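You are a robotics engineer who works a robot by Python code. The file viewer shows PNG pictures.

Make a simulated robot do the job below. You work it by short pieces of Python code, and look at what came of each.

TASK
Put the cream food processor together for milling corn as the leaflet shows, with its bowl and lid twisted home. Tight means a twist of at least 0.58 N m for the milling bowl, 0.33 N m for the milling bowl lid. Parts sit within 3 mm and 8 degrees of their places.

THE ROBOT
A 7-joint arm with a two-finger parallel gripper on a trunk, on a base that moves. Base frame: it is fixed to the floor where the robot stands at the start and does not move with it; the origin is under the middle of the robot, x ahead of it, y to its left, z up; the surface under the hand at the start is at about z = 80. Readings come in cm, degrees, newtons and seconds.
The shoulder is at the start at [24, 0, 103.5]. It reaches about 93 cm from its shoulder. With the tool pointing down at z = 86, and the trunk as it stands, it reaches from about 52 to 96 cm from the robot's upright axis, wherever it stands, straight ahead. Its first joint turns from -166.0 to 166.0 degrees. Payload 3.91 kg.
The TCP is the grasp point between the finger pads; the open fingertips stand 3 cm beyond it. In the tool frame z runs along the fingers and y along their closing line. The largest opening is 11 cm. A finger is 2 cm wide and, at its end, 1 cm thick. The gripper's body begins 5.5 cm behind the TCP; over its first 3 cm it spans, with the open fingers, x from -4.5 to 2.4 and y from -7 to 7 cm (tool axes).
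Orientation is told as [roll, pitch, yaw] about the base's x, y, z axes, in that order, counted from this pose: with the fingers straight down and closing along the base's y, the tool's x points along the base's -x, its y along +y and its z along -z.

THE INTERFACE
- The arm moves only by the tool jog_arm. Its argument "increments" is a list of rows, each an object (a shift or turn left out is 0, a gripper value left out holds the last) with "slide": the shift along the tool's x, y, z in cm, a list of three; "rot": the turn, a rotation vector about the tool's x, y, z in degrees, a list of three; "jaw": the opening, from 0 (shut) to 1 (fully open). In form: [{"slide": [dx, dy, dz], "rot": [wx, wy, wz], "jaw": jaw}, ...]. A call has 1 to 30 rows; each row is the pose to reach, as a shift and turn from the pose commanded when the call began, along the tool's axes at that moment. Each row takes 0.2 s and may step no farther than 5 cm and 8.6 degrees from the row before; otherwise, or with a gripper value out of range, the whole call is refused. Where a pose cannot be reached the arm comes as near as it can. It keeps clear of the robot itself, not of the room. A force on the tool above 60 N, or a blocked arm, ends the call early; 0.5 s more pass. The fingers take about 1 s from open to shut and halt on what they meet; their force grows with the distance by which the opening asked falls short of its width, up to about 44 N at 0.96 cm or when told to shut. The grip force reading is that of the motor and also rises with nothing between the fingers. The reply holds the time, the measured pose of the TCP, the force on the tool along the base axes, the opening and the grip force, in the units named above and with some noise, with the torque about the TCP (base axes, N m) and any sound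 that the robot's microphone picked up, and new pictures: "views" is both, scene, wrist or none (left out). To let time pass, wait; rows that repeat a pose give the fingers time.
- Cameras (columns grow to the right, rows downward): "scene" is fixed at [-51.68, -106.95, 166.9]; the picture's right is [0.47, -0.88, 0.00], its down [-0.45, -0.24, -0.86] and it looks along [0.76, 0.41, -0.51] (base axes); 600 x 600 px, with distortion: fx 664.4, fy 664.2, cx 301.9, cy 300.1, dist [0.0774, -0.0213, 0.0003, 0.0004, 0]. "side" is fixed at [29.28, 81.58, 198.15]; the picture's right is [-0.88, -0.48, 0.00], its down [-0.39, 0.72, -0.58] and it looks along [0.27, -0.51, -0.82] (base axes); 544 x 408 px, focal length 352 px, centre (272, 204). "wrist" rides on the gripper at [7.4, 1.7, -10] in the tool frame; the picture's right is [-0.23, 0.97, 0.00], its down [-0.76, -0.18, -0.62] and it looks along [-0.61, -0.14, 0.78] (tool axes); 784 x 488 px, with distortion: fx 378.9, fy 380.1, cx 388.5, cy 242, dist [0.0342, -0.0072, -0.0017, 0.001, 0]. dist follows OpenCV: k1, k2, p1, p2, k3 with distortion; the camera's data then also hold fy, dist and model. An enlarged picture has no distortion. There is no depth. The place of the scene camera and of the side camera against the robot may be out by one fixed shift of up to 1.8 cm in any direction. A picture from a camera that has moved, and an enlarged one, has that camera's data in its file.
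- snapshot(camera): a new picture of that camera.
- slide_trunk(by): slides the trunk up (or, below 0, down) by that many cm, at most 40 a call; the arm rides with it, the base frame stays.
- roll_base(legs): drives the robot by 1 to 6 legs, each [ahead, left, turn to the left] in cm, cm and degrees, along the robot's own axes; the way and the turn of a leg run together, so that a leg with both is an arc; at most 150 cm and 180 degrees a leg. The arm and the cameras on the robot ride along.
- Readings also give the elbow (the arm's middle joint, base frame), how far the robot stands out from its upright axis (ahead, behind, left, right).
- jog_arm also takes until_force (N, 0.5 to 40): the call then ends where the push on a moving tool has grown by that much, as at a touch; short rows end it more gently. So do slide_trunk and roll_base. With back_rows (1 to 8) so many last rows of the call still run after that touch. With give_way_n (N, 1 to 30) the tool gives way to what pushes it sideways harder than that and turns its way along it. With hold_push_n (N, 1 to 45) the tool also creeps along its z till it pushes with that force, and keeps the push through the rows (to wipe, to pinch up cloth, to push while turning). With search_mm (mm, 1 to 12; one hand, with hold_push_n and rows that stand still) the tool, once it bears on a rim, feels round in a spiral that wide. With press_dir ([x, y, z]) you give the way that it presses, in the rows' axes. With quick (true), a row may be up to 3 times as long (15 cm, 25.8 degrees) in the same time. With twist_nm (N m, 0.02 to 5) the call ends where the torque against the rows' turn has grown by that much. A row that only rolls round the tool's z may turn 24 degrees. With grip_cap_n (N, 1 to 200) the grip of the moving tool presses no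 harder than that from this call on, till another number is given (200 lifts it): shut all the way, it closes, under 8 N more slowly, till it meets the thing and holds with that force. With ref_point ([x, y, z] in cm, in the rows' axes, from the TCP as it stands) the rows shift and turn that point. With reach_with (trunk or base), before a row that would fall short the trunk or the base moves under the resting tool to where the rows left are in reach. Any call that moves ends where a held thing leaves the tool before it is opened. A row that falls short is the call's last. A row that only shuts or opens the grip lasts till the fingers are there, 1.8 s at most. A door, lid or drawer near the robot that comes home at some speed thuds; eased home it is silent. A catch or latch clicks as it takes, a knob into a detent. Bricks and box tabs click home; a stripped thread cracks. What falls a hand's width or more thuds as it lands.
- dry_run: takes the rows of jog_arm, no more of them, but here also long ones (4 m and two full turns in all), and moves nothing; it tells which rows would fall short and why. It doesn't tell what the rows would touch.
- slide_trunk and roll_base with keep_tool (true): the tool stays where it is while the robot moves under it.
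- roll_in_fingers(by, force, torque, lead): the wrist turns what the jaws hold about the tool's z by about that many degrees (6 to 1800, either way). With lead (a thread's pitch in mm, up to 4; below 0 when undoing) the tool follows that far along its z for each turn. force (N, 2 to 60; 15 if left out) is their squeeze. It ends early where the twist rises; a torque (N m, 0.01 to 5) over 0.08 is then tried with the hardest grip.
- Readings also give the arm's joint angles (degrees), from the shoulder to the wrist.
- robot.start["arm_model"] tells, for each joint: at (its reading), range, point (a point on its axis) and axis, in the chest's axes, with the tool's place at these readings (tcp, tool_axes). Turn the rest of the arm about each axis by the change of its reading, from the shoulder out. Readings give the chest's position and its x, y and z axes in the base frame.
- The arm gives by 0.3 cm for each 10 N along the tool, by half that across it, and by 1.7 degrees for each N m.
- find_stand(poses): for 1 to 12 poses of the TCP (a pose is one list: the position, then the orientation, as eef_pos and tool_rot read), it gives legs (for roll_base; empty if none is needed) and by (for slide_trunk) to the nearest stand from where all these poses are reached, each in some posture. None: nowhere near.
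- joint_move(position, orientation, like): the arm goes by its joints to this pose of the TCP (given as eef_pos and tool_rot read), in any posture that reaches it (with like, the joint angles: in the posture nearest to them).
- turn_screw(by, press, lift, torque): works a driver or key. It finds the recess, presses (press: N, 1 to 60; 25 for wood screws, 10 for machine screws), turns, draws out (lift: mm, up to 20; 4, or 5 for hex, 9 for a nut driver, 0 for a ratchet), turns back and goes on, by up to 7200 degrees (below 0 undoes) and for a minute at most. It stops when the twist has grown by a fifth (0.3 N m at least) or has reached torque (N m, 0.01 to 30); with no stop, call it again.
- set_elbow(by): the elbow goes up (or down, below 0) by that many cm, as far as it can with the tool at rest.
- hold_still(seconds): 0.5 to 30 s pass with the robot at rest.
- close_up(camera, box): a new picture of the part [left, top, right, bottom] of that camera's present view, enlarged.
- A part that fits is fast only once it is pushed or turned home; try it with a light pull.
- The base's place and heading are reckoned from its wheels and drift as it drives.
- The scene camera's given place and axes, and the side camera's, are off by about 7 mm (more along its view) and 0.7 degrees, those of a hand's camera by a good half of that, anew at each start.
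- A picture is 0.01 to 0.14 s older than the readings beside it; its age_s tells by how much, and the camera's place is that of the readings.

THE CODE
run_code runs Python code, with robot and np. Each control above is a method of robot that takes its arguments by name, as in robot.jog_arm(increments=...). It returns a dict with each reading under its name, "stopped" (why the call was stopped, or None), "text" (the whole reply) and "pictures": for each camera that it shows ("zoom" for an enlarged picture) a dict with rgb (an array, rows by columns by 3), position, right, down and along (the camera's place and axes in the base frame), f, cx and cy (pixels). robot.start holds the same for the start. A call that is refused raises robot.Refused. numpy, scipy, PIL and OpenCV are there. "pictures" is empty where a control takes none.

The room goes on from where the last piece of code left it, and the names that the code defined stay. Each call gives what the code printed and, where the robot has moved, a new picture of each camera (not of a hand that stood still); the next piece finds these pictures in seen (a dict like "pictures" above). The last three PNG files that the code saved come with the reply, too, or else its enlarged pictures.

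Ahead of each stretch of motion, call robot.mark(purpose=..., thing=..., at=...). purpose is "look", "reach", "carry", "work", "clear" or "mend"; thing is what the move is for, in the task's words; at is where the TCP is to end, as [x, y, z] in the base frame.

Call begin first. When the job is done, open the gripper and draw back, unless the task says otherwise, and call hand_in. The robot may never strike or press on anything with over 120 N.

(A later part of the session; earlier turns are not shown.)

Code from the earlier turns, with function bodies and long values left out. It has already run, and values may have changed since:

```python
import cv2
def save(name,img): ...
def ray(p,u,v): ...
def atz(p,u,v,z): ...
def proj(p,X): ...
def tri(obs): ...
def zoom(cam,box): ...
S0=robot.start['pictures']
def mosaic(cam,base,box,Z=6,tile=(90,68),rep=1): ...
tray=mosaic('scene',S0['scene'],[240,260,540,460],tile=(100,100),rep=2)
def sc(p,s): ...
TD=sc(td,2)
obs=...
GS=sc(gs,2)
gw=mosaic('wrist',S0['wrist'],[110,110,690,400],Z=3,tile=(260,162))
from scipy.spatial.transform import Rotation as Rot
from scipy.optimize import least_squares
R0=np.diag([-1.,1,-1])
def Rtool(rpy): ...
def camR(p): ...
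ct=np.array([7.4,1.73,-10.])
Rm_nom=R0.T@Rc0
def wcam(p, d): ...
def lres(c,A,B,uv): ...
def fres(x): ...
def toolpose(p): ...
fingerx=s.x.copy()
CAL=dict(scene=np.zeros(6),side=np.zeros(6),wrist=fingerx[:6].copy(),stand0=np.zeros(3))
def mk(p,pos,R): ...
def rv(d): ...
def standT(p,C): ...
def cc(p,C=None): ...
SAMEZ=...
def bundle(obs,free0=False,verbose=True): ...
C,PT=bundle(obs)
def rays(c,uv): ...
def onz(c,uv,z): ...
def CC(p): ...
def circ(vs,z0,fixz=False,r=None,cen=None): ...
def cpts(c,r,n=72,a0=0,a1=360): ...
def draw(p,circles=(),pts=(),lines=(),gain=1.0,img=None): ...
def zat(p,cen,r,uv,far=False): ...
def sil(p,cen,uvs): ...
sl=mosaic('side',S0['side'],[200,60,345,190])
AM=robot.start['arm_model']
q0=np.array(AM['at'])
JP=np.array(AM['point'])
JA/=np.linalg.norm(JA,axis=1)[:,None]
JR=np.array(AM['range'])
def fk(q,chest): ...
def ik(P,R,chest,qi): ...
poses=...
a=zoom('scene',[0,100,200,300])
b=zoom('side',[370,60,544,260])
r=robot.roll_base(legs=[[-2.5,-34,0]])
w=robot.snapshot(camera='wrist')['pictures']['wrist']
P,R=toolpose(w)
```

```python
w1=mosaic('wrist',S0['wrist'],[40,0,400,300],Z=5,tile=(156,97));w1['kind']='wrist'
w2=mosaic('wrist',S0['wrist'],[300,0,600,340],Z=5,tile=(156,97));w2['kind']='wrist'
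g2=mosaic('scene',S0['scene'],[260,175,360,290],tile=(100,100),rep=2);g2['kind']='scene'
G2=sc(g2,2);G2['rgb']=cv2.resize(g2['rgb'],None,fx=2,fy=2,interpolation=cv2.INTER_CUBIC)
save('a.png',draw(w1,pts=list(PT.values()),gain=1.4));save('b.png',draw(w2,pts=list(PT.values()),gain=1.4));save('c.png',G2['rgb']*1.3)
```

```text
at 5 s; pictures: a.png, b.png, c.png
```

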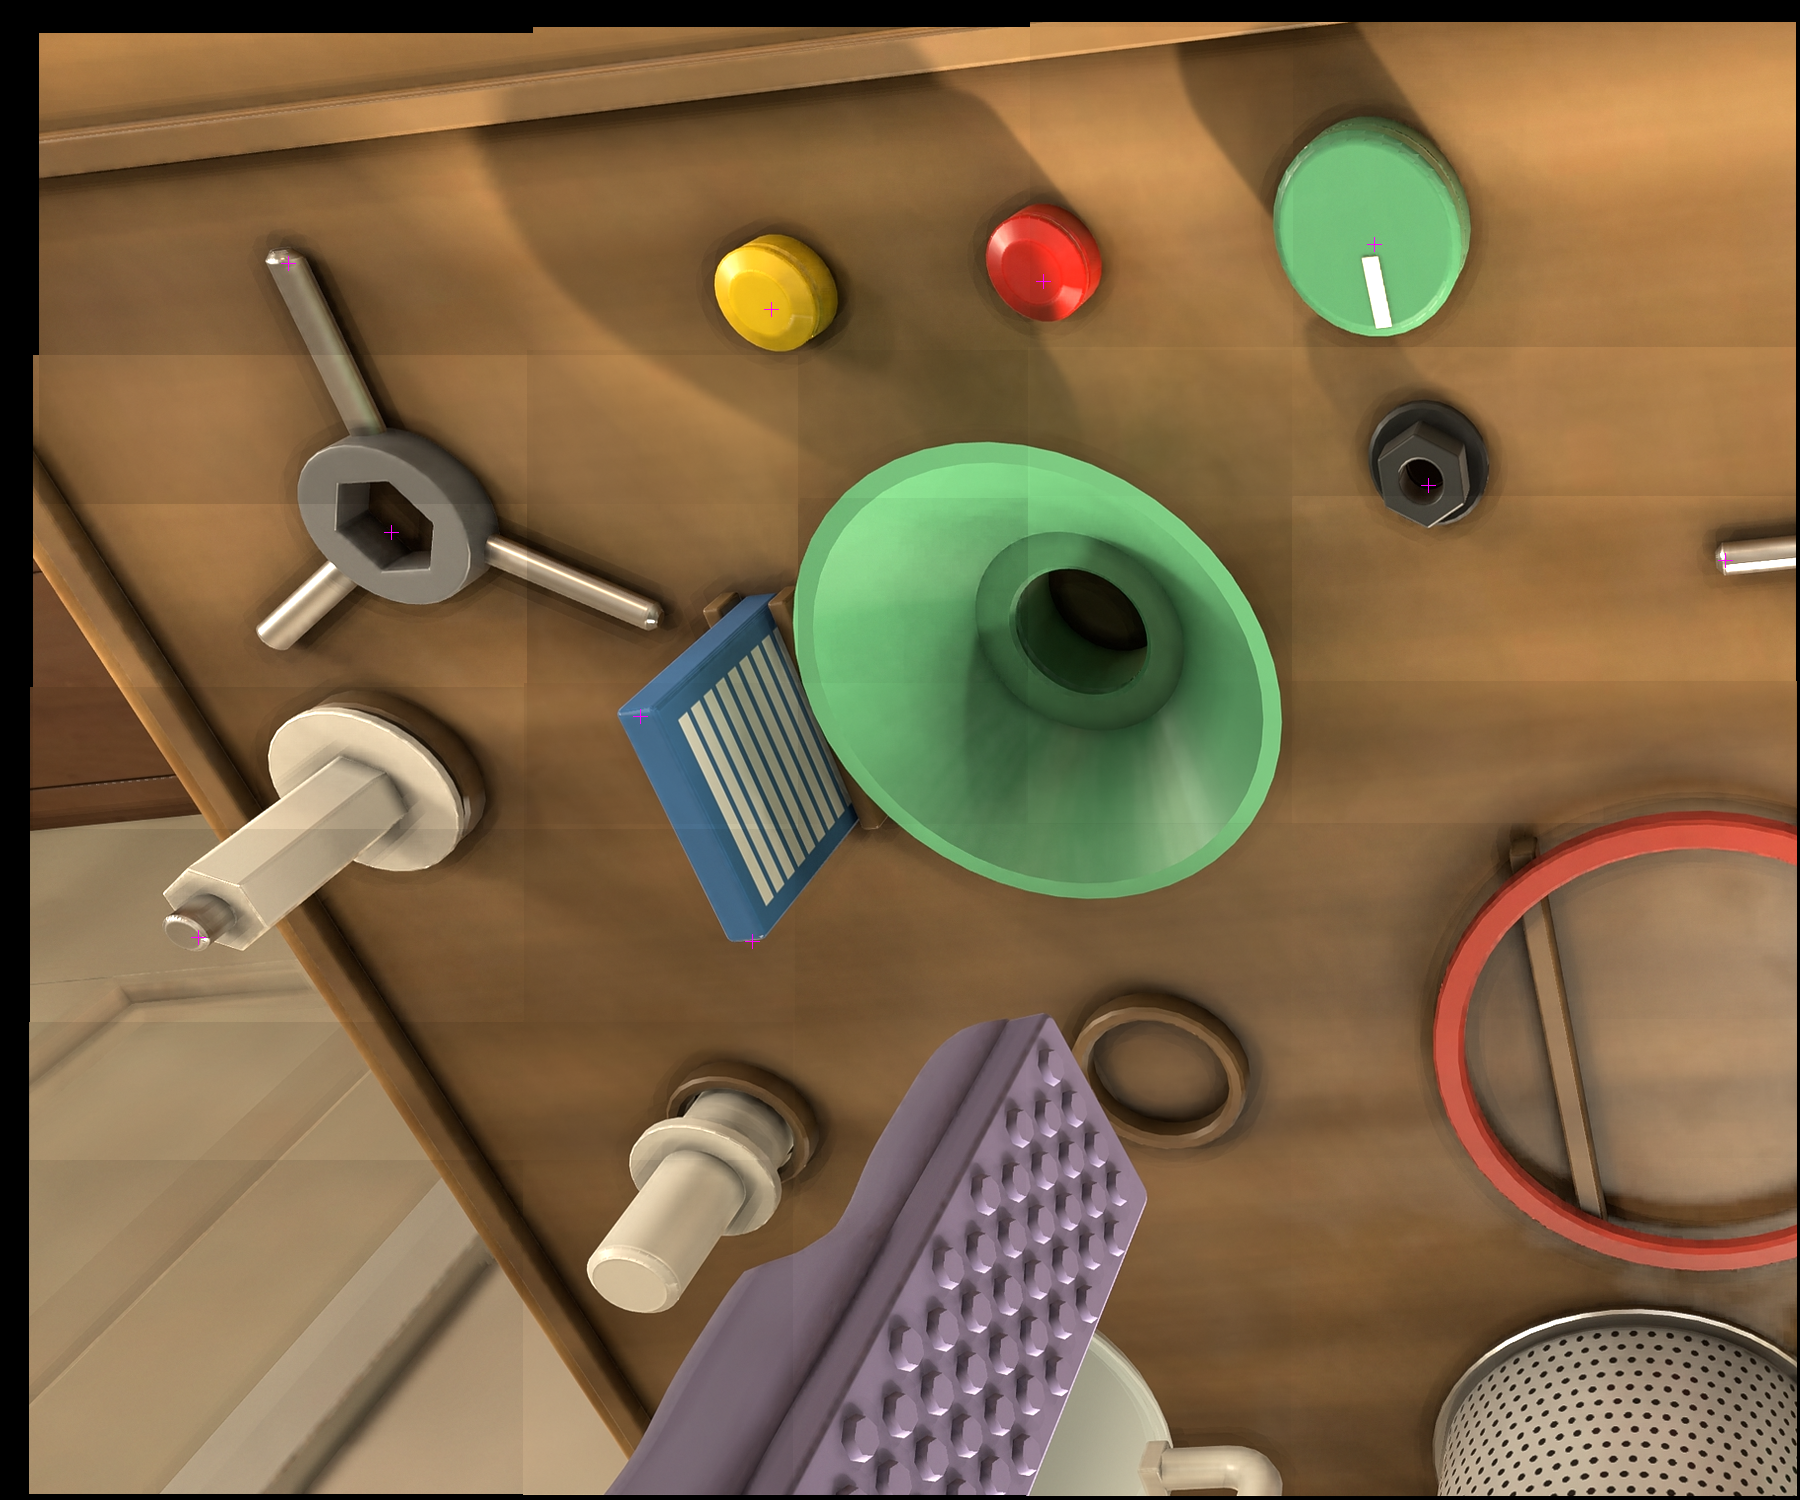

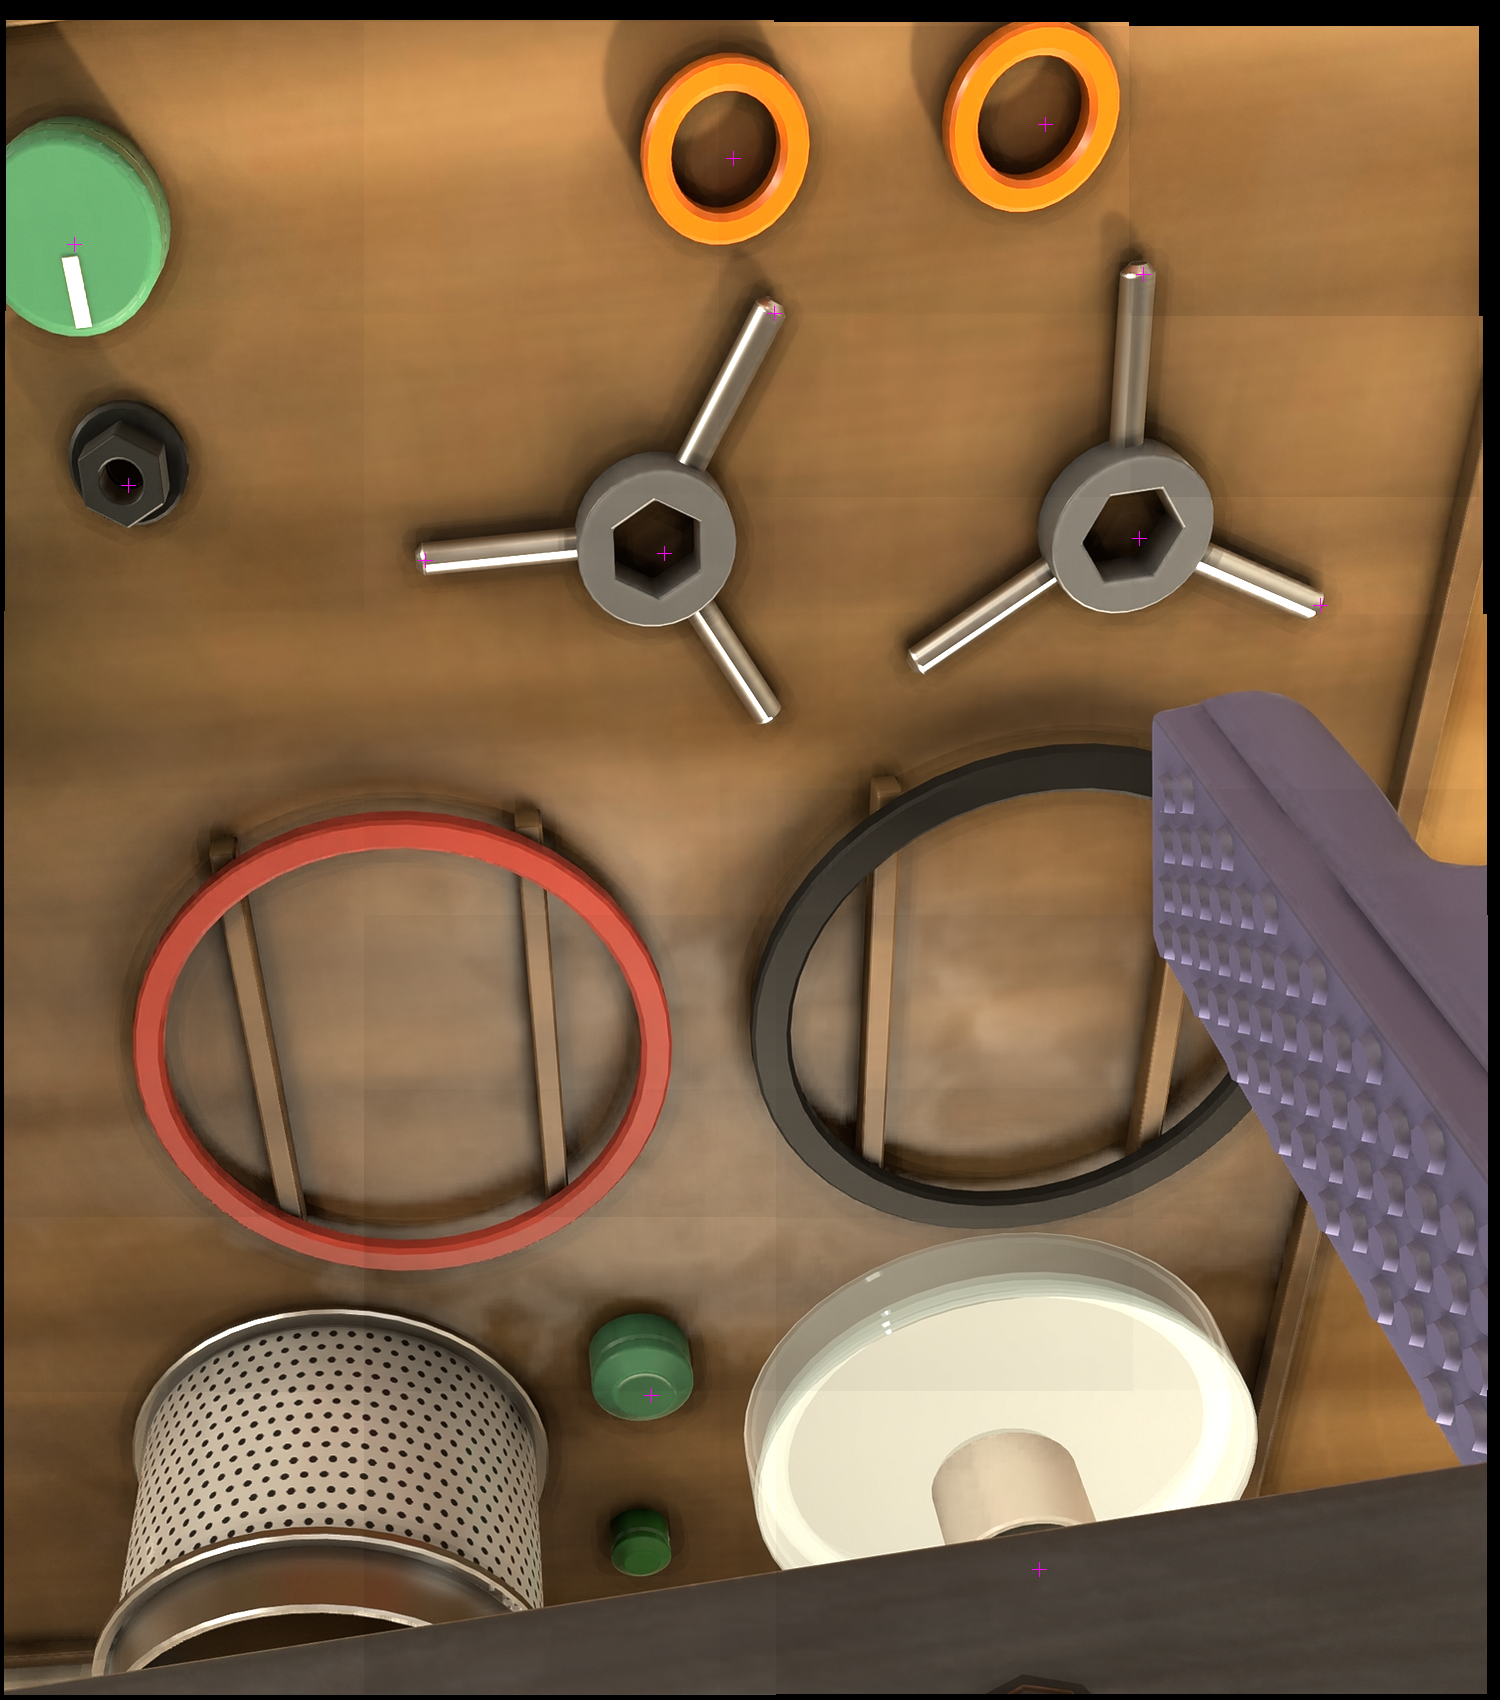

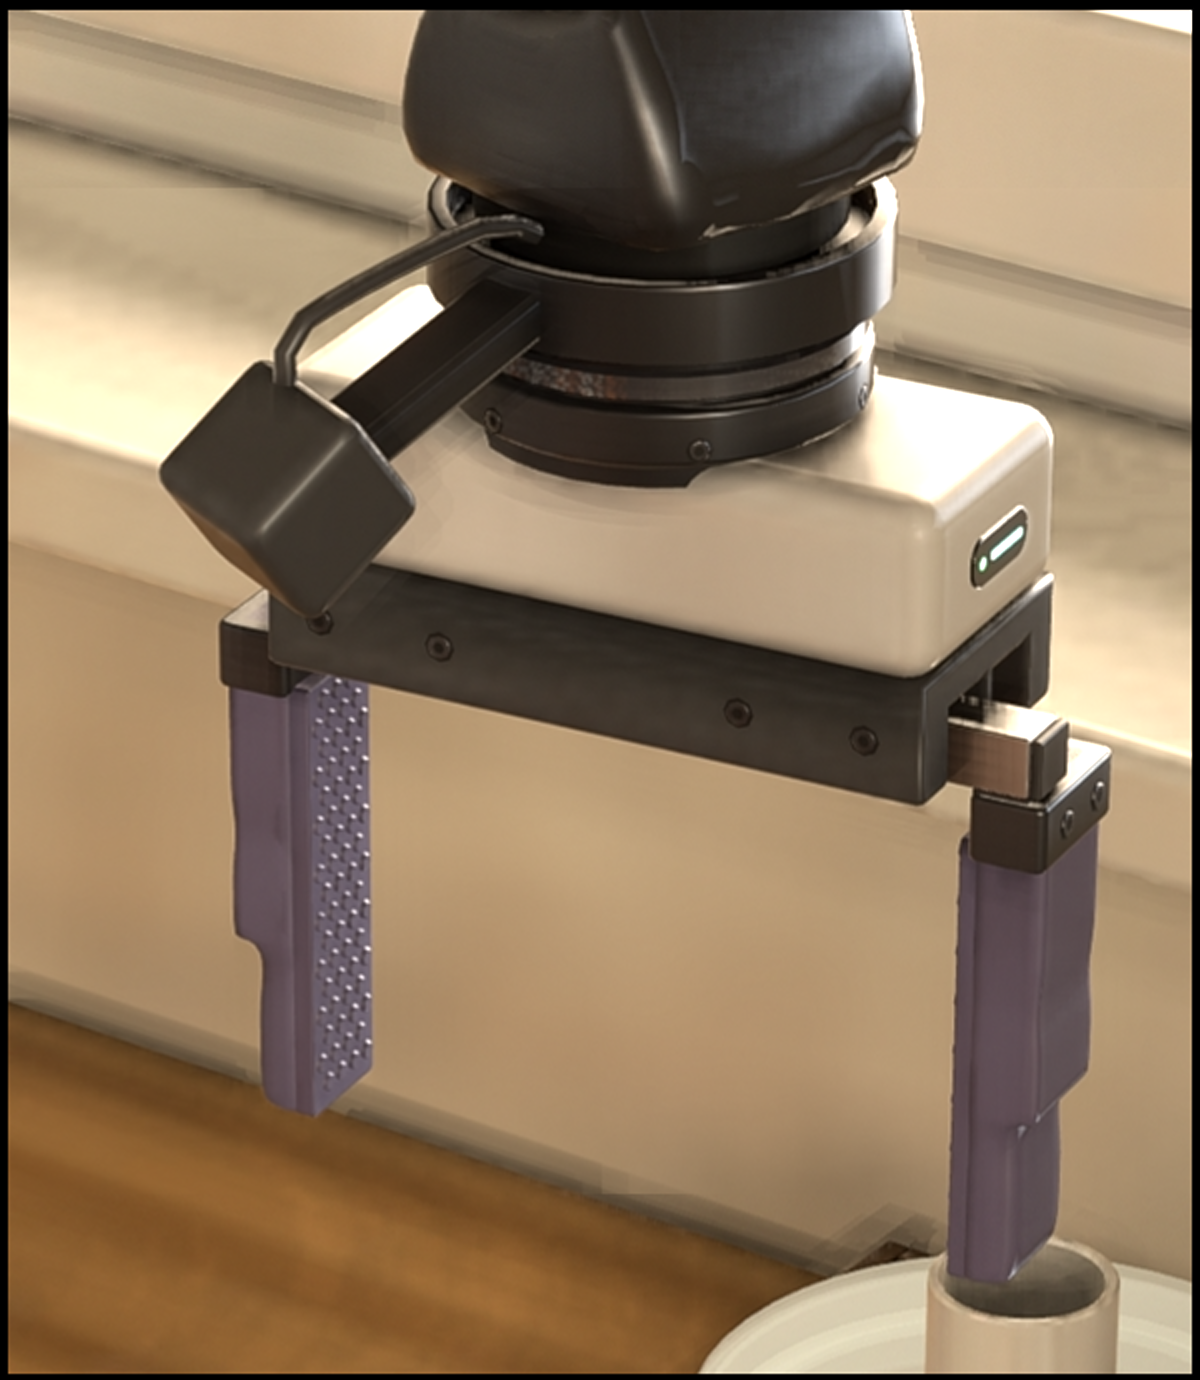

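```python
for n,p,u,v in [('yel',w1,761,303),('red',w1,1035,274),('knob',w1,1367,238),('coup',w1,1420,480),('b3',w1,384,526),('shaft',w1,183,933),('sp1',w2,1034,120),('sp2',w2,724,153),('b2',w2,657,548),('b1',w2,1133,534),('nut',w2,643,1391),('b2a',w2,767,303),('b1a',w2,1137,265),('b2b',w2,419,558),('b3a',w1,279,254)]:
    obs[n].append((p,u,v))
obs['grn']=[(TD,391,637),(w2,641,1558)]
obs['push']=[(tray,1397,608),(w1,629,1285)]
obs['mark']=[(tray,606,764),(TD,1251,848),(w1,1384,327)]
GRIP=[(gw,GS,[(851,823),(751,802),(512,750),(416,730),(484,1190),(553,1149)]),(w1,G2,[(863,740),(738,712),(439,646),(319,620),(314,1116),(373,1062)])]
from scipy.sparse import lil_matrix
def pkey(p): return tuple(np.round(p['position'],2))+tuple(np.round(p['along'],3))
PD={}
def cc(p,C=None,D=None):
    C=C or CAL;D=PD if D is None else D
    k=p['kind']
    if k=='wrist':
        P,R=tp(p,C,D);d=C['wrist']
        return mk(p,P+R@(ct+d[:3]),R@rv(d[3:6])@Rm_nom)
    d=C[k];return mk(p,np.array(p['position'])+d[:3],rv(d[3:6])@camR(p))
def tp(p,C=None,D=None):
    C=C or CAL;D=PD if D is None else D
    if '_tp' not in p: p['_tp']=toolpose(p);p['_key']=pkey(p)
    P,R=p['_tp']
    if p.get('stand',1)==0:
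        d=C['stand0'];Q=rv([0,0,d[2]]);c=np.array([60,-30,0.]);P=Q@(P-c)+c+[d[0],d[1],0];R=Q@R
    e=D.get(p['_key'])
    if e is not None: P=P+e[:3];R=rv(e[3:])@R
    return P,R
SP=[0.05,0.08]
def bundle(obs,verbose=True,show=None):
    names=list(obs);X0=np.array([tri([(cc(p),u,v) for p,u,v in obs[n]])[0] for n in names])
    keys=sorted({p['_key'] for n in names for p,u,v in obs[n] if p['kind']=='wrist'});nk=len(keys);o0=28+6*nk
    views={}
    for i,n in enumerate(names):
        for p,u,v in obs[n]: views.setdefault(id(p),[p,[],[]]);views[id(p)][1].append(i);views[id(p)][2].append((u,v))
    def unpack(x): return dict(scene=x[:6],side=x[6:12],wrist=x[12:18],stand0=x[25:28]),dict(zip(keys,x[28:o0].reshape(-1,6))),x[o0:].reshape(-1,3)
    def res(x):
        C,D,X=unpack(x);r=[fres(x[12:25])]
        for k in('scene','side'): r+=[C[k][:3]/1.0,C[k][3:]/0.5]
        r+=[C['stand0']/1.0,(x[28:o0].reshape(-1,6)/np.repeat(SP,3)).ravel()]
        for p,ii,uv in views.values():
            c=cc(p,C,D);dist=np.linalg.norm(X0[ii]-p['position'],axis=1)
            sg=np.hypot(1.5,0.015*p['f']/dist)
            r.append(((proj(c,X[ii])-np.array(uv))/sg[:,None]).ravel())
        for g in SAMEZ:
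            z=np.array([X[names.index(n),2] for n in g]);r.append((z-z.mean())/0.02)
        h,w,zt,sx,s1,s2,sz=x[18:25];Xt=np.array([[sx,-s2,sz],[sx,-s1,sz],[sx,s1,sz],[sx,s2,sz],[w,h,zt],[-w,h,zt]])
        for pw,ps,uv in GRIP:
            P,R=tp(pw,C,D);r.append(((proj(cc(ps,C,D),P+Xt@R.T)-np.array(uv))/3).ravel())
        return np.concatenate(r)
    x0=np.r_[CAL['scene'],CAL['side'],CAL['wrist'],fingerx[6:],CAL['stand0'],np.zeros(6*nk),X0.ravel()]
    s=least_squares(res,x0,loss='soft_l1',max_nfev=25)
    C,D,X=unpack(s.x);sd=np.sqrt(np.diag(np.linalg.pinv(s.jac.T@s.jac)))
    CAL.update(C);PD.clear();PD.update(D);PT.update(dict(zip(names,X)))
    if verbose:
        print(C,'cost',round(s.cost,1),len(s.fun)-len(x0));print('sd wrist',sd[12:18],'fing',s.x[18:25])
        for k in keys: print('  pose',np.array(k[:3]),D[k])
        for i,n in enumerate(names):
            if show is None or n in show: print(n,X[i],sd[o0+3*i:o0+3+3*i],[tuple(np.round(proj(cc(p),X[i])-[u,v]).astype(int).tolist()) for p,u,v in obs[n]])
bundle(obs)
def hexfit(p,uvs,z):
    P=onz(CC(p),uvs,z)[:,:2];c=P.mean(0);d=P-c;a=np.arctan2(d[:,1],d[:,0])
    return c,round(float(np.degrees(np.angle(np.exp(6j*a).mean())/6)),1),round(float(np.linalg.norm(d,axis=1).mean()),3)
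print('b1',hexfit(w2,[(1112,494),(1164,488),(1185,526),(1155,574),(1103,582),(1083,543)],PT['b1'][2]))
print('b2',hexfit(w2,[(655,499),(701,522),(700,570),(658,599),(614,577),(613,528)],PT['b1'][2]))
print('b3',hexfit(w1,[(338,484),(388,482),(433,524),(431,569),(383,572),(335,529)],PT['b1'][2]))
print('coup',hexfit(w1,[(1411,433),(1456,452),(1464,500),(1429,527),(1385,506),(1378,460)],PT['coup'][2]))
print('shaft',onz(cc(w1),[(163,892),(193,869),(241,886),(262,927),(244,950)],87.04)-PT['shaft'])
def ang(a,b): d=np.array(b)-np.array(a);return round(float(np.degrees(np.arctan2(d[1],d[0]))),1)
for n in ('b1','b2','b3'): print(n,'arm',ang(PT[n],PT[n+'a']))
print('mark',ang(*onz(cc(w1),[(1370,257),(1384,327)],PT['knob'][2])),ang(PT['knob'],PT['mark']),'row',ang(PT['pinG'],PT['pinR'])-90,'off',ang(PT['pinK'],PT['off']))
print('filter',onz(cc(w1),[(619,713),(655,707),(729,941),(764,936)],86.68))
```

```text
{'scene': array([ 0.38,  0.17, -0.37,  0.02,  0.08, -0.13]), 'side': array([ 0.55, -0.69, -0.43, -0.11, -0.28,  0.31]), 'wrist': array([ 0.33,  0.07, -0.07, -0.17,  0.28,  0.03]), 'stand0': array([-0.11, -0.09, -0.06])} cost 34.7 155
sd wrist [0.06 0.02 0.1  0.07 0.18 0.11] fing [ 5.56  0.99  3.    2.34  2.51  4.59 -6.34]
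  pose [ 40.45 -55.07 120.02] [-0.    0.    0.02  0.05  0.01  0.  ]
  pose [ 42.94 -21.54 120.1 ] [-0.   -0.   -0.02 -0.04 -0.01 -0.  ]
pinK [62.04  6.03 85.09] [0.21 0.34 0.16] [(0, 1), (1, 1), (0, 1)]
pinR [62.1   1.48 85.09] [0.2  0.32 0.16] [(1, 1), (0, 0), (1, 0)]
pinY [61.72 -1.37 85.09] [0.2  0.31 0.16] [(0, 0), (1, -1), (1, 0)]
pinG [61.31 -4.24 85.09] [0.19 0.29 0.16] [(0, 1), (0, -1), (1, 1)]
pinC [72.4   0.05 89.91] [0.23 0.32 0.16] [(0, 0), (0, 1)]
off [63.86  5.82 84.34] [0.22 0.34 0.17] [(-6, -1), (0, 0), (-1, 0)]
slotFar [ 73.56 -10.16  85.15] [0.23 0.26 0.17] [(0, 0), (-1, -1), (0, -3)]
boxFar [ 73.97 -10.59  85.15] [0.23 0.26 0.17] [(-1, -1), (-1, 0), (-1, -1)]
sp1 [ 48.08 -45.99  81.51] [0.12 0.1  0.18] [(0, 1), (-1, 1), (-3, 2), (1, 0)]
sp2 [ 47.32 -51.46  81.51] [0.12 0.08 0.18] [(0, 0), (1, 1), (0, 2), (0, 0)]
b2 [ 53.92 -53.82  81.95] [0.12 0.08 0.17] [(0, -1), (0, 1), (0, 0), (0, 0)]
b1 [ 55.82 -44.5   81.96] [0.13 0.1  0.17] [(0, 0), (1, 1), (0, -1)]
b3 [ 46.24 -84.31  81.95] [0.13 0.17 0.17] [(-1, 0), (-1, 0), (0, 0)]
coup [ 50.1  -63.83  82.15] [0.12 0.08 0.18] [(-1, 1), (1, -1), (1, 1), (0, 0)]
knob [ 45.79 -63.32  82.26] [0.11 0.08 0.18] [(1, -1), (0, 1), (0, 0)]
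red [ 44.97 -69.49  82.13] [0.11 0.1  0.17] [(0, 0), (0, -1), (0, 0)]
yel [ 44.25 -74.65  82.13] [0.12 0.12 0.17] [(0, 1), (0, -1), (0, 0)]
nut [ 76.42 -57.92  82.5 ] [0.21 0.1  0.2 ] [(1, 0), (1, 0), (1, 0)]
shaft [ 51.14 -88.51  88.08] [0.12 0.19 0.16] [(0, 0), (1, -4), (1, 0)]
lidtube [ 81.21 -48.63  86.54] [0.22 0.12 0.19] [(0, 0), (0, 1), (0, 2)]
screen [ 78.59 -67.21  91.01] [0.21 0.13 0.18] [(-1, 1), (0, -1)]
filt1 [ 54.26 -79.01  86.75] [0.14 0.15 0.16] [(0, -2), (1, 0)]
filt2 [ 49.47 -78.39  86.77] [0.12 0.15 0.16] [(1, 0), (0, 3)]
b2a [ 50.13 -51.    81.12] [0.12 0.08 0.18] [(0, -1), (0, 2), (-1, -2), (0, 2)]
b1a [ 51.06 -44.14  81.12] [0.12 0.1  0.18] [(-1, 0), (0, -1), (0, -2), (0, 1)]
b1b [ 58.49 -40.6   81.12] [0.15 0.12 0.18] [(0, -2), (-1, 0), (-1, -2)]
b2b [ 53.26 -58.6   81.13] [0.13 0.08 0.18] [(1, 0), (-1, -3), (2, -1), (-1, -1)]
b3a [ 41.53 -83.52  81.12] [0.13 0.17 0.18] [(-1, 0), (0, 1), (-1, 1)]
grn [ 83.65 -59.19  82.07] [0.24 0.12 0.22] [(0, 1), (0, 1)]
push [ 61.53 -86.04  87.37] [0.15 0.18 0.17] [(0, 0), (0, 0)]
mark [ 47.24 -63.49  82.39] [0.12 0.08 0.18] [(1, 0), (-3, -2), (0, -1)]
b1 (array([ 55.86, -44.48]), 24.7, 1.006)
b2 (array([ 53.94, -53.82]), -8.6, 1.004)
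b3 (array([ 46.26, -84.29]), 19.9, 1.002)
coup (array([ 50.11, -63.82]), -8.6, 0.9)
shaft [[-0.51 -0.82 -1.04]
 [-0.81  0.11 -1.04]
 [-0.27  0.76 -1.04]
 [ 0.61  0.52 -1.04]
 [ 0.98 -0.2  -1.04]]
b1 arm 175.7
b2 arm 143.3
b3 arm 170.5
mark -7.8 -6.9 row -7.799999999999997 off -6.6
filter [[ 49.49 -78.7   86.68]
 [ 49.54 -77.98  86.68]
 [ 54.33 -79.4   86.68]
 [ 54.39 -78.65  86.68]]
at 5 s; pictures: none, as the robot has not moved
```

```python
def eul(R,near=0):
    e=Rot.from_matrix(R@R0.T).as_euler('xyz',degrees=True);e[2]+=360*np.round((near-e[2])/360);return e
LOG=[]
def wpic():
    w=robot.snapshot(camera='wrist')['pictures']['wrist'];w['kind']='wrist';return w
def meas(near=None):
    P,R=toolpose(wpic());return np.r_[P,eul(R,CMD[5] if near is None else near)]
CMD=np.r_[meas(0),11.0]
def W(p,yaw,op=None,pitch=0,roll=0,b=0,v=4.6):
    return dict(s=np.array([p[0],p[1],p[2],roll,pitch,yaw,np.nan if op is None else op],float),b=b,v=v)
def plan(wps,acc=0.4,start=None):
    S=[np.array(CMD if start is None else start,float)]
    for w in wps:
        s=w['s'].copy()
        if np.isnan(s[6]): s[6]=S[-1][6]
        S.append(s)
    ln=[max(np.linalg.norm((b-a)[:3]),np.linalg.norm((b-a)[3:6])*0.3,1e-6) for a,b in zip(S[:-1],S[1:])]
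    D=[S[0]];V=[wps[0]['v']];cur=S[0]
    for i,w in enumerate(wps):
        B=S[i+1]
        if i<len(wps)-1 and w['b']>0:
            f0=min(w['b']/ln[i],0.5 if i>0 and wps[i-1]['b']>0 else 0.9);f1=min(w['b']/ln[i+1],0.5 if i+1<len(wps)-1 and wps[i+1]['b']>0 else 0.9)
            A=B+(S[i]-B)*f0;Cn=B+(S[i+2]-B)*f1
            for t in np.linspace(0,1,41)[1:]: D.append(cur+(A-cur)*t);V.append(w['v'])
            for t in np.linspace(0,1,41)[1:]: D.append((1-t)**2*A+2*t*(1-t)*B+t*t*Cn);V.append(w['v'] if t<.5 else wps[i+1]['v'])
            cur=Cn
        else:
            for t in np.linspace(0,1,61)[1:]: D.append(cur+(B-cur)*t);V.append(w['v'])
            cur=B
    D=np.array(D);V=np.array(V);Rs=Rot.from_euler('xyz',D[:,3:6],degrees=True)
    dth=np.degrees((Rs[1:]*Rs[:-1].inv()).magnitude());dp=np.linalg.norm(np.diff(D[:,:3],axis=0),axis=1)
    ds=np.maximum(np.maximum(dp/4.6,dth/8.2),np.abs(np.diff(D[:,6]))/2.5)+1e-9
    u=np.r_[0.15,np.minimum(1,V[1:]*ds/np.maximum(dp,1e-12))];u[-1]=min(u[-1],0.08)
    for i in range(1,len(u)): u[i]=min(u[i],np.sqrt(u[i-1]**2+2*acc*ds[i-1]))
    for i in range(len(u)-2,-1,-1): u[i]=min(u[i],np.sqrt(u[i+1]**2+2*acc*ds[i]))
    T=np.r_[0,np.cumsum(ds/((u[1:]+u[:-1])/2))];N=max(1,int(np.ceil(T[-1])))
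    return np.array([[np.interp(t,T,D[:,k]) for k in range(7)] for t in np.linspace(0,T[-1],N+1)[1:]])
def torows(states,base=None):
    base=CMD if base is None else base
    Rb=Rtool(base[3:6]);rows=[]
    for s in states:
        rows.append(dict(slide=(Rb.T@(s[:3]-base[:3])).tolist(),rot=np.degrees(Rot.from_matrix(Rb.T@Rtool(s[3:6])).as_rotvec()).tolist(),jaw=float(np.clip(s[6]/11,0,1))))
    return rows
def brief(r):
    t=r['text'].split('\n');skip=('trunk travel','robot x','stands out','chest axes','chest pos')
    return ' | '.join(l for l in t if not l.startswith(skip))
def run(states,quiet=False,**kw):
    global CMD,LAST
    states=np.atleast_2d(states)
    assert len(states)<=30,len(states)
    r=robot.jog_arm(increments=torows(states),**kw);LAST=r
    CMD=states[-1].copy();m=meas(r['tool_rot'][2]+360*np.round((states[len(states)//2][5]-r['tool_rot'][2])/360))
    LOG.append((CMD.copy(),m,r))
    if not quiet: print(brief(r));print('   rows',len(states),'meas',m,'meas-cmd',m-CMD[:6])
    if r['stopped'] or 'hold_push_n' in kw or 'give_way_n' in kw: CMD[:6]=m
    return r
def go(wps,**kw): return run(plan(wps),**kw)
def dry(wps):
    st=plan(wps);print(len(st),robot.dry_run(increments=torows(st[:30]))['text']);return st
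def grip(op,n=1,**kw):
    s=CMD.copy();s[6]=op;return run([s]*n,**kw)
ZT=80.68
red=PT['red'].copy()
wp=[W([red[0],red[1],ZT+3.3+8],-15,3.6,b=6),W([red[0],red[1],ZT+3.3+3.5],-15,3.6,v=2.5)]
st=dry(wp)
robot.mark(purpose='reach',thing='red STOP button cap',at=[red[0],red[1],ZT+3.3])
r=run(st)
def look(X,half=3.0,cam='wrist',rep=1):
    base=dict(wpic()) if cam=='wrist' else dict(S0[cam],kind=cam)
    c=cc(base);uv=proj(c,np.array(X,float));d=(np.array(X)-c['position'])@c['along']
    Hh,Ww=base['rgb'].shape[:2];hh=max(half*c['f']/d,Hh/12);hw=hh*Ww/Hh
    u=np.clip(uv[0],hw,Ww-hw);v=np.clip(uv[1],hh,Hh-hh)
    z=zoom(cam,[max(0,u-hw),max(0,v-hh),min(Ww,u+hw),min(Hh,v+hh)]);z['kind']=cam
    for _ in range(rep-1): z['rgb']=z['rgb'].astype(np.float32)+zoom(cam,[max(0,u-hw),max(0,v-hh),min(Ww,u+hw),min(Hh,v+hh)])['rgb']
    z['rgb']=z['rgb'].astype(np.float32)/rep
    return z
z1=look(red,2);save('a.png',draw(z1,circles=[[*red,0.48]],pts=[red]))
```

```text
9 every row is in reach
time: 7.9 | eef_pos: [44.9, -69.58, 87.47] | tool_rot: [0.3, 0.1, -14.8] | ft_force: [-0.5, 0.7, 0.0] | moment: [0.0, -0.01, -0.02] | opening: 3.67 | grip_force: 0.1 | joint angles: [-1.5, 88.3, 97.8, 117.2, 95.0, 84.1, 78.5] | elbow: [57.74, -36.2, 112.01] | joints allow a turn about the tool's z of: [90.0, -260.0]
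   rows 9 meas [ 45.06 -69.53  87.66   0.34   0.05 -14.62] meas-cmd [ 0.09 -0.04  0.18  0.34  0.05  0.38]
at 8 s; pictures: scene, wrist, side, a.png
```

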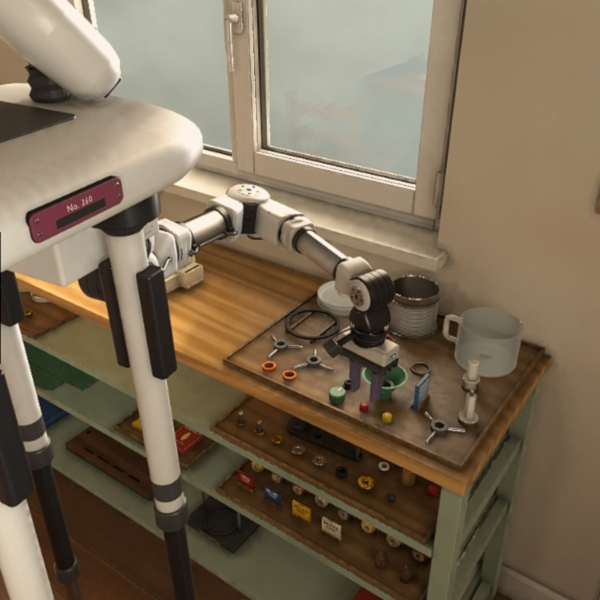

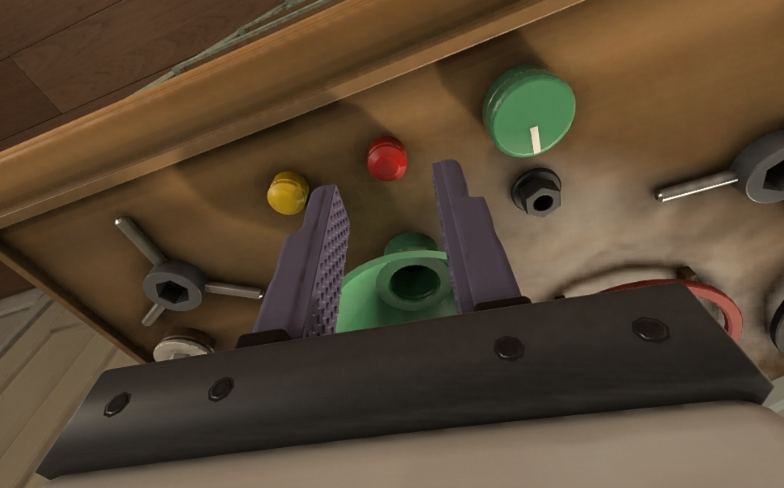

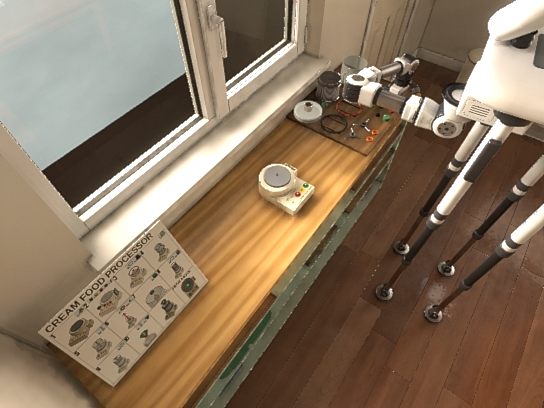

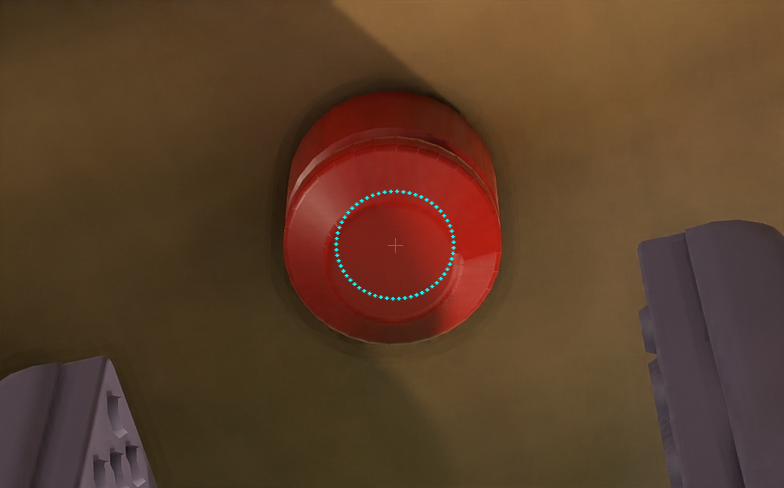

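```python
print('seen',toolpose(seen['wrist'])[0],'snap',meas())
for i in range(2):
    r=robot.hold_still(seconds=0.5);q=np.array(r['joint angles']);ch=np.array(r['chest position'])
    print(r['eef_pos'],r['tool_rot'],meas(),'fk',fk(q,ch)[0],ch,q)
print(CMD)
w3=mosaic('wrist',S0['wrist'],[260,50,600,260],Z=5,tile=(156,97));w3['kind']='wrist'
save('a.png',draw(w3,pts=list(PT.values()),gain=1.4))
```

```text
seen [ 45.06 -69.53  87.66] snap [ 45.06 -69.53  87.66   0.34   0.05 -14.62]
[44.9, -69.56, 87.48] [0.3, 0.2, -14.7] [ 45.07 -69.53  87.68   0.34   0.04 -14.64] fk [ 45.11 -69.56  87.57] [ 11.62 -33.44 113.78] [ -1.5  88.3  97.8 117.2  95.   84.1  78.6]
[44.9, -69.56, 87.48] [0.3, 0.2, -14.7] [ 45.06 -69.53  87.69   0.34   0.04 -14.64] fk [ 45.11 -69.56  87.57] [ 11.62 -33.44 113.78] [ -1.5  88.3  97.8 117.2  95.   84.1  78.6]
[ 44.97 -69.49  87.48   0.     0.   -15.     3.6 ]
at 9 s; pictures: scene, wrist, side, a.png
```

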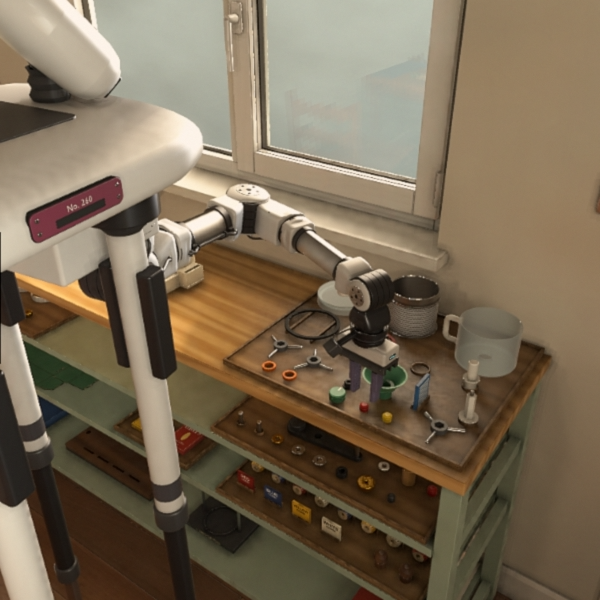

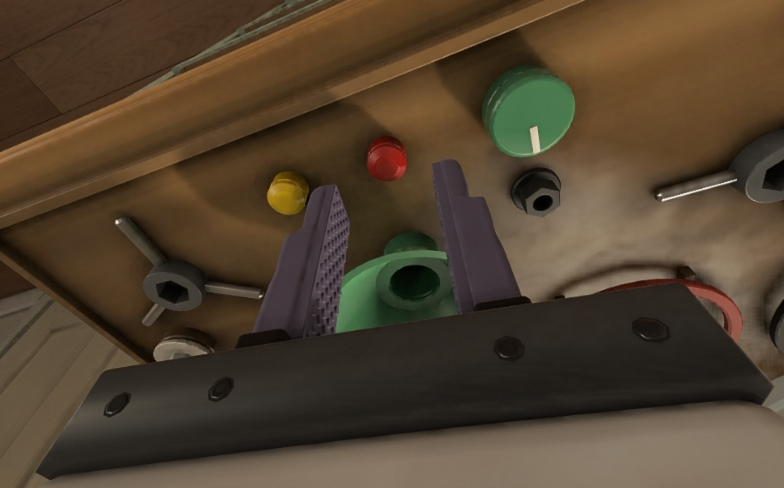

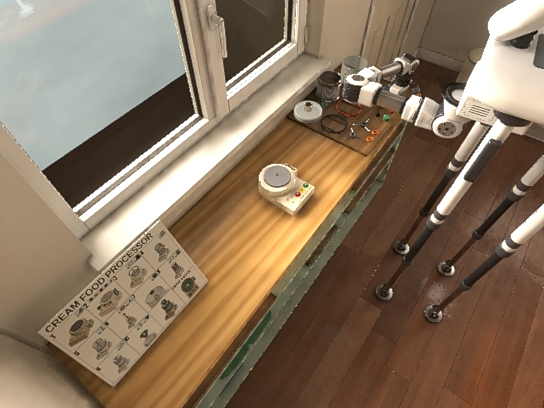

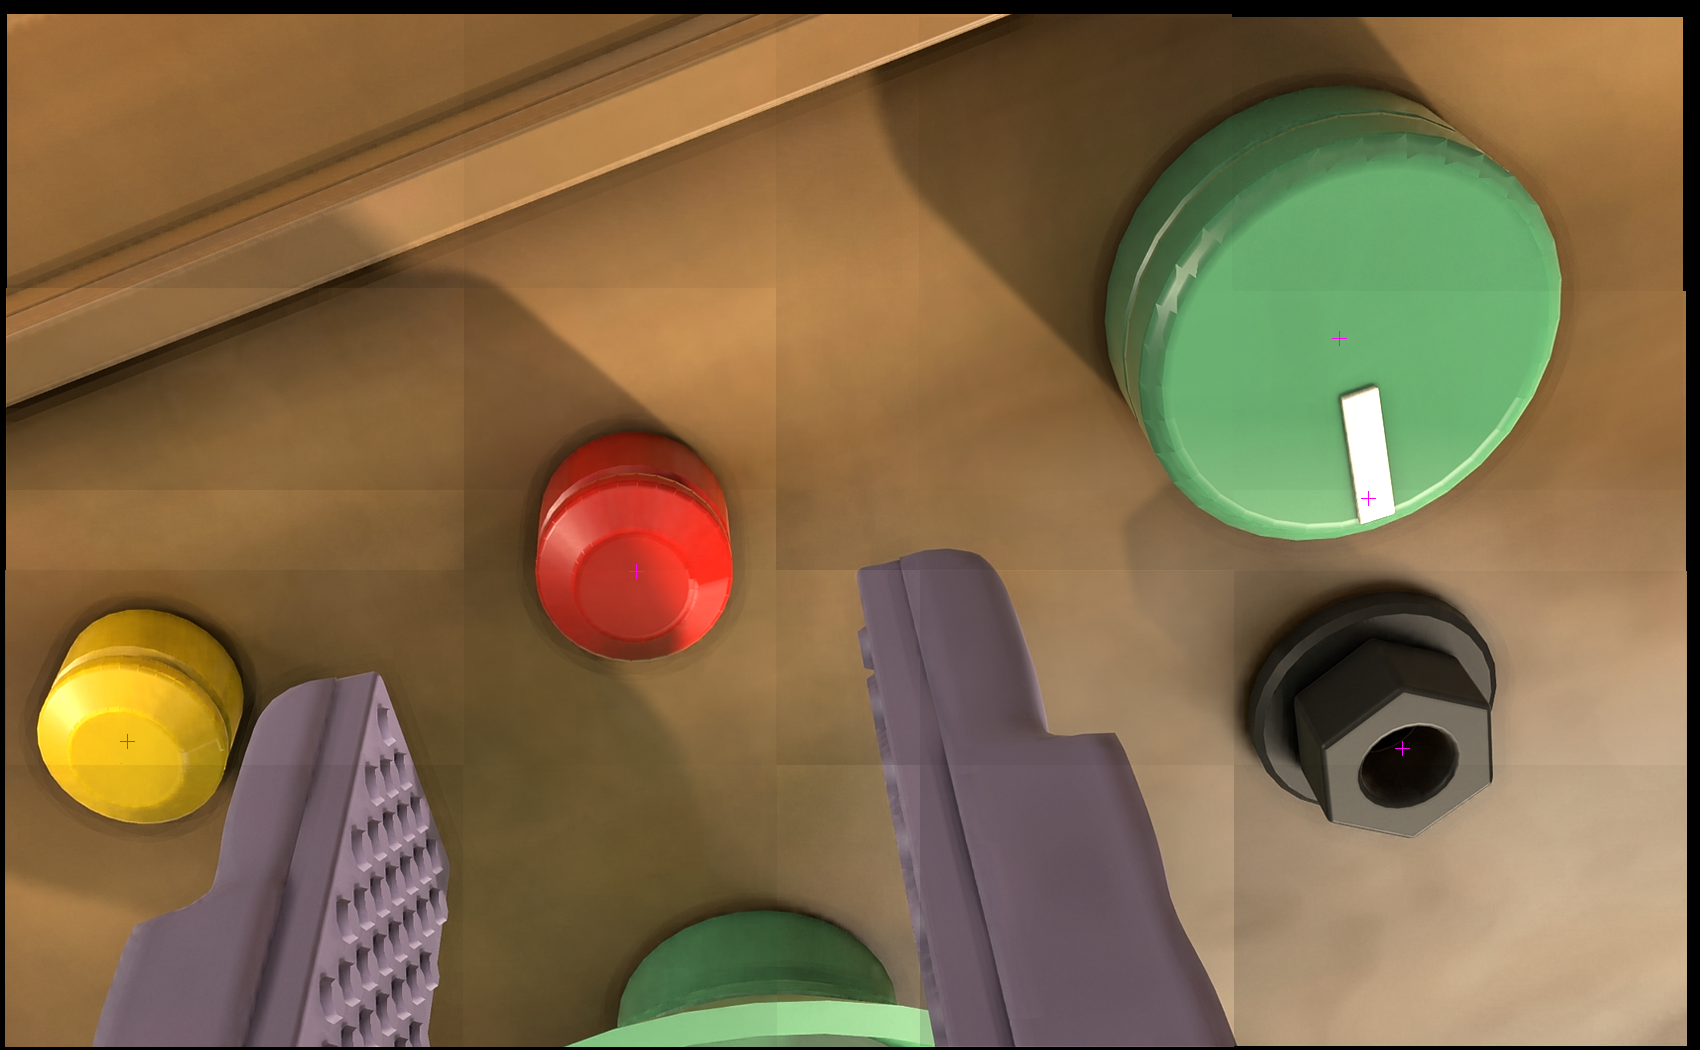

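```python
for n,p,u,v in [('yel',w3,126,757),('red',w3,634,588),('coup',w3,1408,765),('mark',w3,1377,518)]: obs[n].append((p,u,v))
SP=[0.08,0.08]
bundle(obs,show=['yel','red','coup','mark','knob','pinR','pinC'])
P,R=tp(w3);print(P,eul(R))
print('red in tool',R.T@(PT['red']-P))
print(zat(w3,PT['red'],0.9,(640,432)),sil(w3,PT['red'],[(536,570),(732,570)]))
```

```text
{'scene': array([ 0.7 ,  0.36, -0.62, -0.01,  0.02, -0.13]), 'side': array([ 0.51, -1.2 , -0.74, -0.12, -0.33,  0.33]), 'wrist': array([ 0.32,  0.06, -0.03, -0.15,  0.22,  0.02]), 'stand0': array([-0.11, -0.24, -0.07])} cost 36.3 163
sd wrist [0.06 0.02 0.08 0.07 0.16 0.11] fing [ 5.54  0.99  3.    2.35  2.5   4.57 -6.31]
  pose [ 38.33 -66.04  97.7 ] [-0.02  0.03 -0.06 -0.01  0.01  0.01]
  pose [ 40.45 -55.07 120.02] [ 0.01 -0.03  0.07  0.04  0.   -0.  ]
  pose [ 42.94 -21.54 120.1 ] [-0.   -0.    0.   -0.06 -0.01 -0.  ]
pinR [62.07  1.21 85.21] [0.2  0.27 0.14] [(1, 1), (0, 0), (1, 0)]
pinC [72.33 -0.2  90.02] [0.22 0.27 0.14] [(0, 0), (0, 1)]
coup [ 50.12 -63.84  82.31] [0.09 0.07 0.13] [(-1, 0), (1, -1), (0, 2), (0, 0), (0, 0)]
knob [ 45.83 -63.34  82.41] [0.09 0.07 0.15] [(1, -1), (0, 1), (0, 0)]
red [ 45.01 -69.51  82.27] [0.09 0.08 0.14] [(0, 1), (0, -1), (-1, 0), (1, 0)]
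yel [ 44.3  -74.62  82.28] [0.09 0.09 0.14] [(0, 1), (0, 0), (1, 0), (0, 0)]
mark [ 47.28 -63.5   82.57] [0.09 0.07 0.14] [(0, -1), (-3, -2), (1, -1), (-1, -1)]
[ 45.04 -69.49  87.63] [  0.33   0.04 -14.63]
red in tool [ 0.02 -0.05  5.36]
80.93 dia 1.77 off 0.01
at 9 s; pictures: none, as the robot has not moved
```

```python
p=CMD[:3]+R@[0.02,-0.05,0]+[0,0,-3.45]
st=plan([W(p,-15,3.0,v=1.5)]);s=st[-1].copy();s[6]=0
r=run(np.vstack([st,st[-1],s]))
def tcam(p):
    return dict(wcam(p,CAL['wrist']),rgb=p['rgb'])
def lookT(Xt,half=2.5):
    P,R=tp(wpic());return look(P+R@np.array(Xt),half)
z2=lookT([0,0,2.6],1.8)
save('a.png',cv2.resize(draw(tcam(z2),circles=[[0,0,1.9,0.47],[0,0,3.33,0.9]],gain=1.4),None,fx=1.5,fy=1.5))
```

```text
time: 10.4 | eef_pos: [44.9, -69.52, 84.02] | tool_rot: [0.2, 0.1, -14.7] | ft_force: [0.7, 0.0, -0.7] | mean force: [-0.13, -0.09, 0.06] | moment: [0.01, 0.03, 0.0] | opening: 1.68 | grip_force: 44.1 | joint angles: [-1.2, 86.0, 101.7, 116.1, 98.8, 81.5, 78.6] | elbow: [57.45, -36.44, 110.85] | joints allow a turn about the tool's z of: [90.0, -260.0]
   rows 5 meas [ 44.81 -69.61  84.19   0.19   0.08 -14.71] meas-cmd [-0.13 -0.07  0.16  0.19  0.08  0.29]
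at 10 s; pictures: scene, wrist, side, a.png
```

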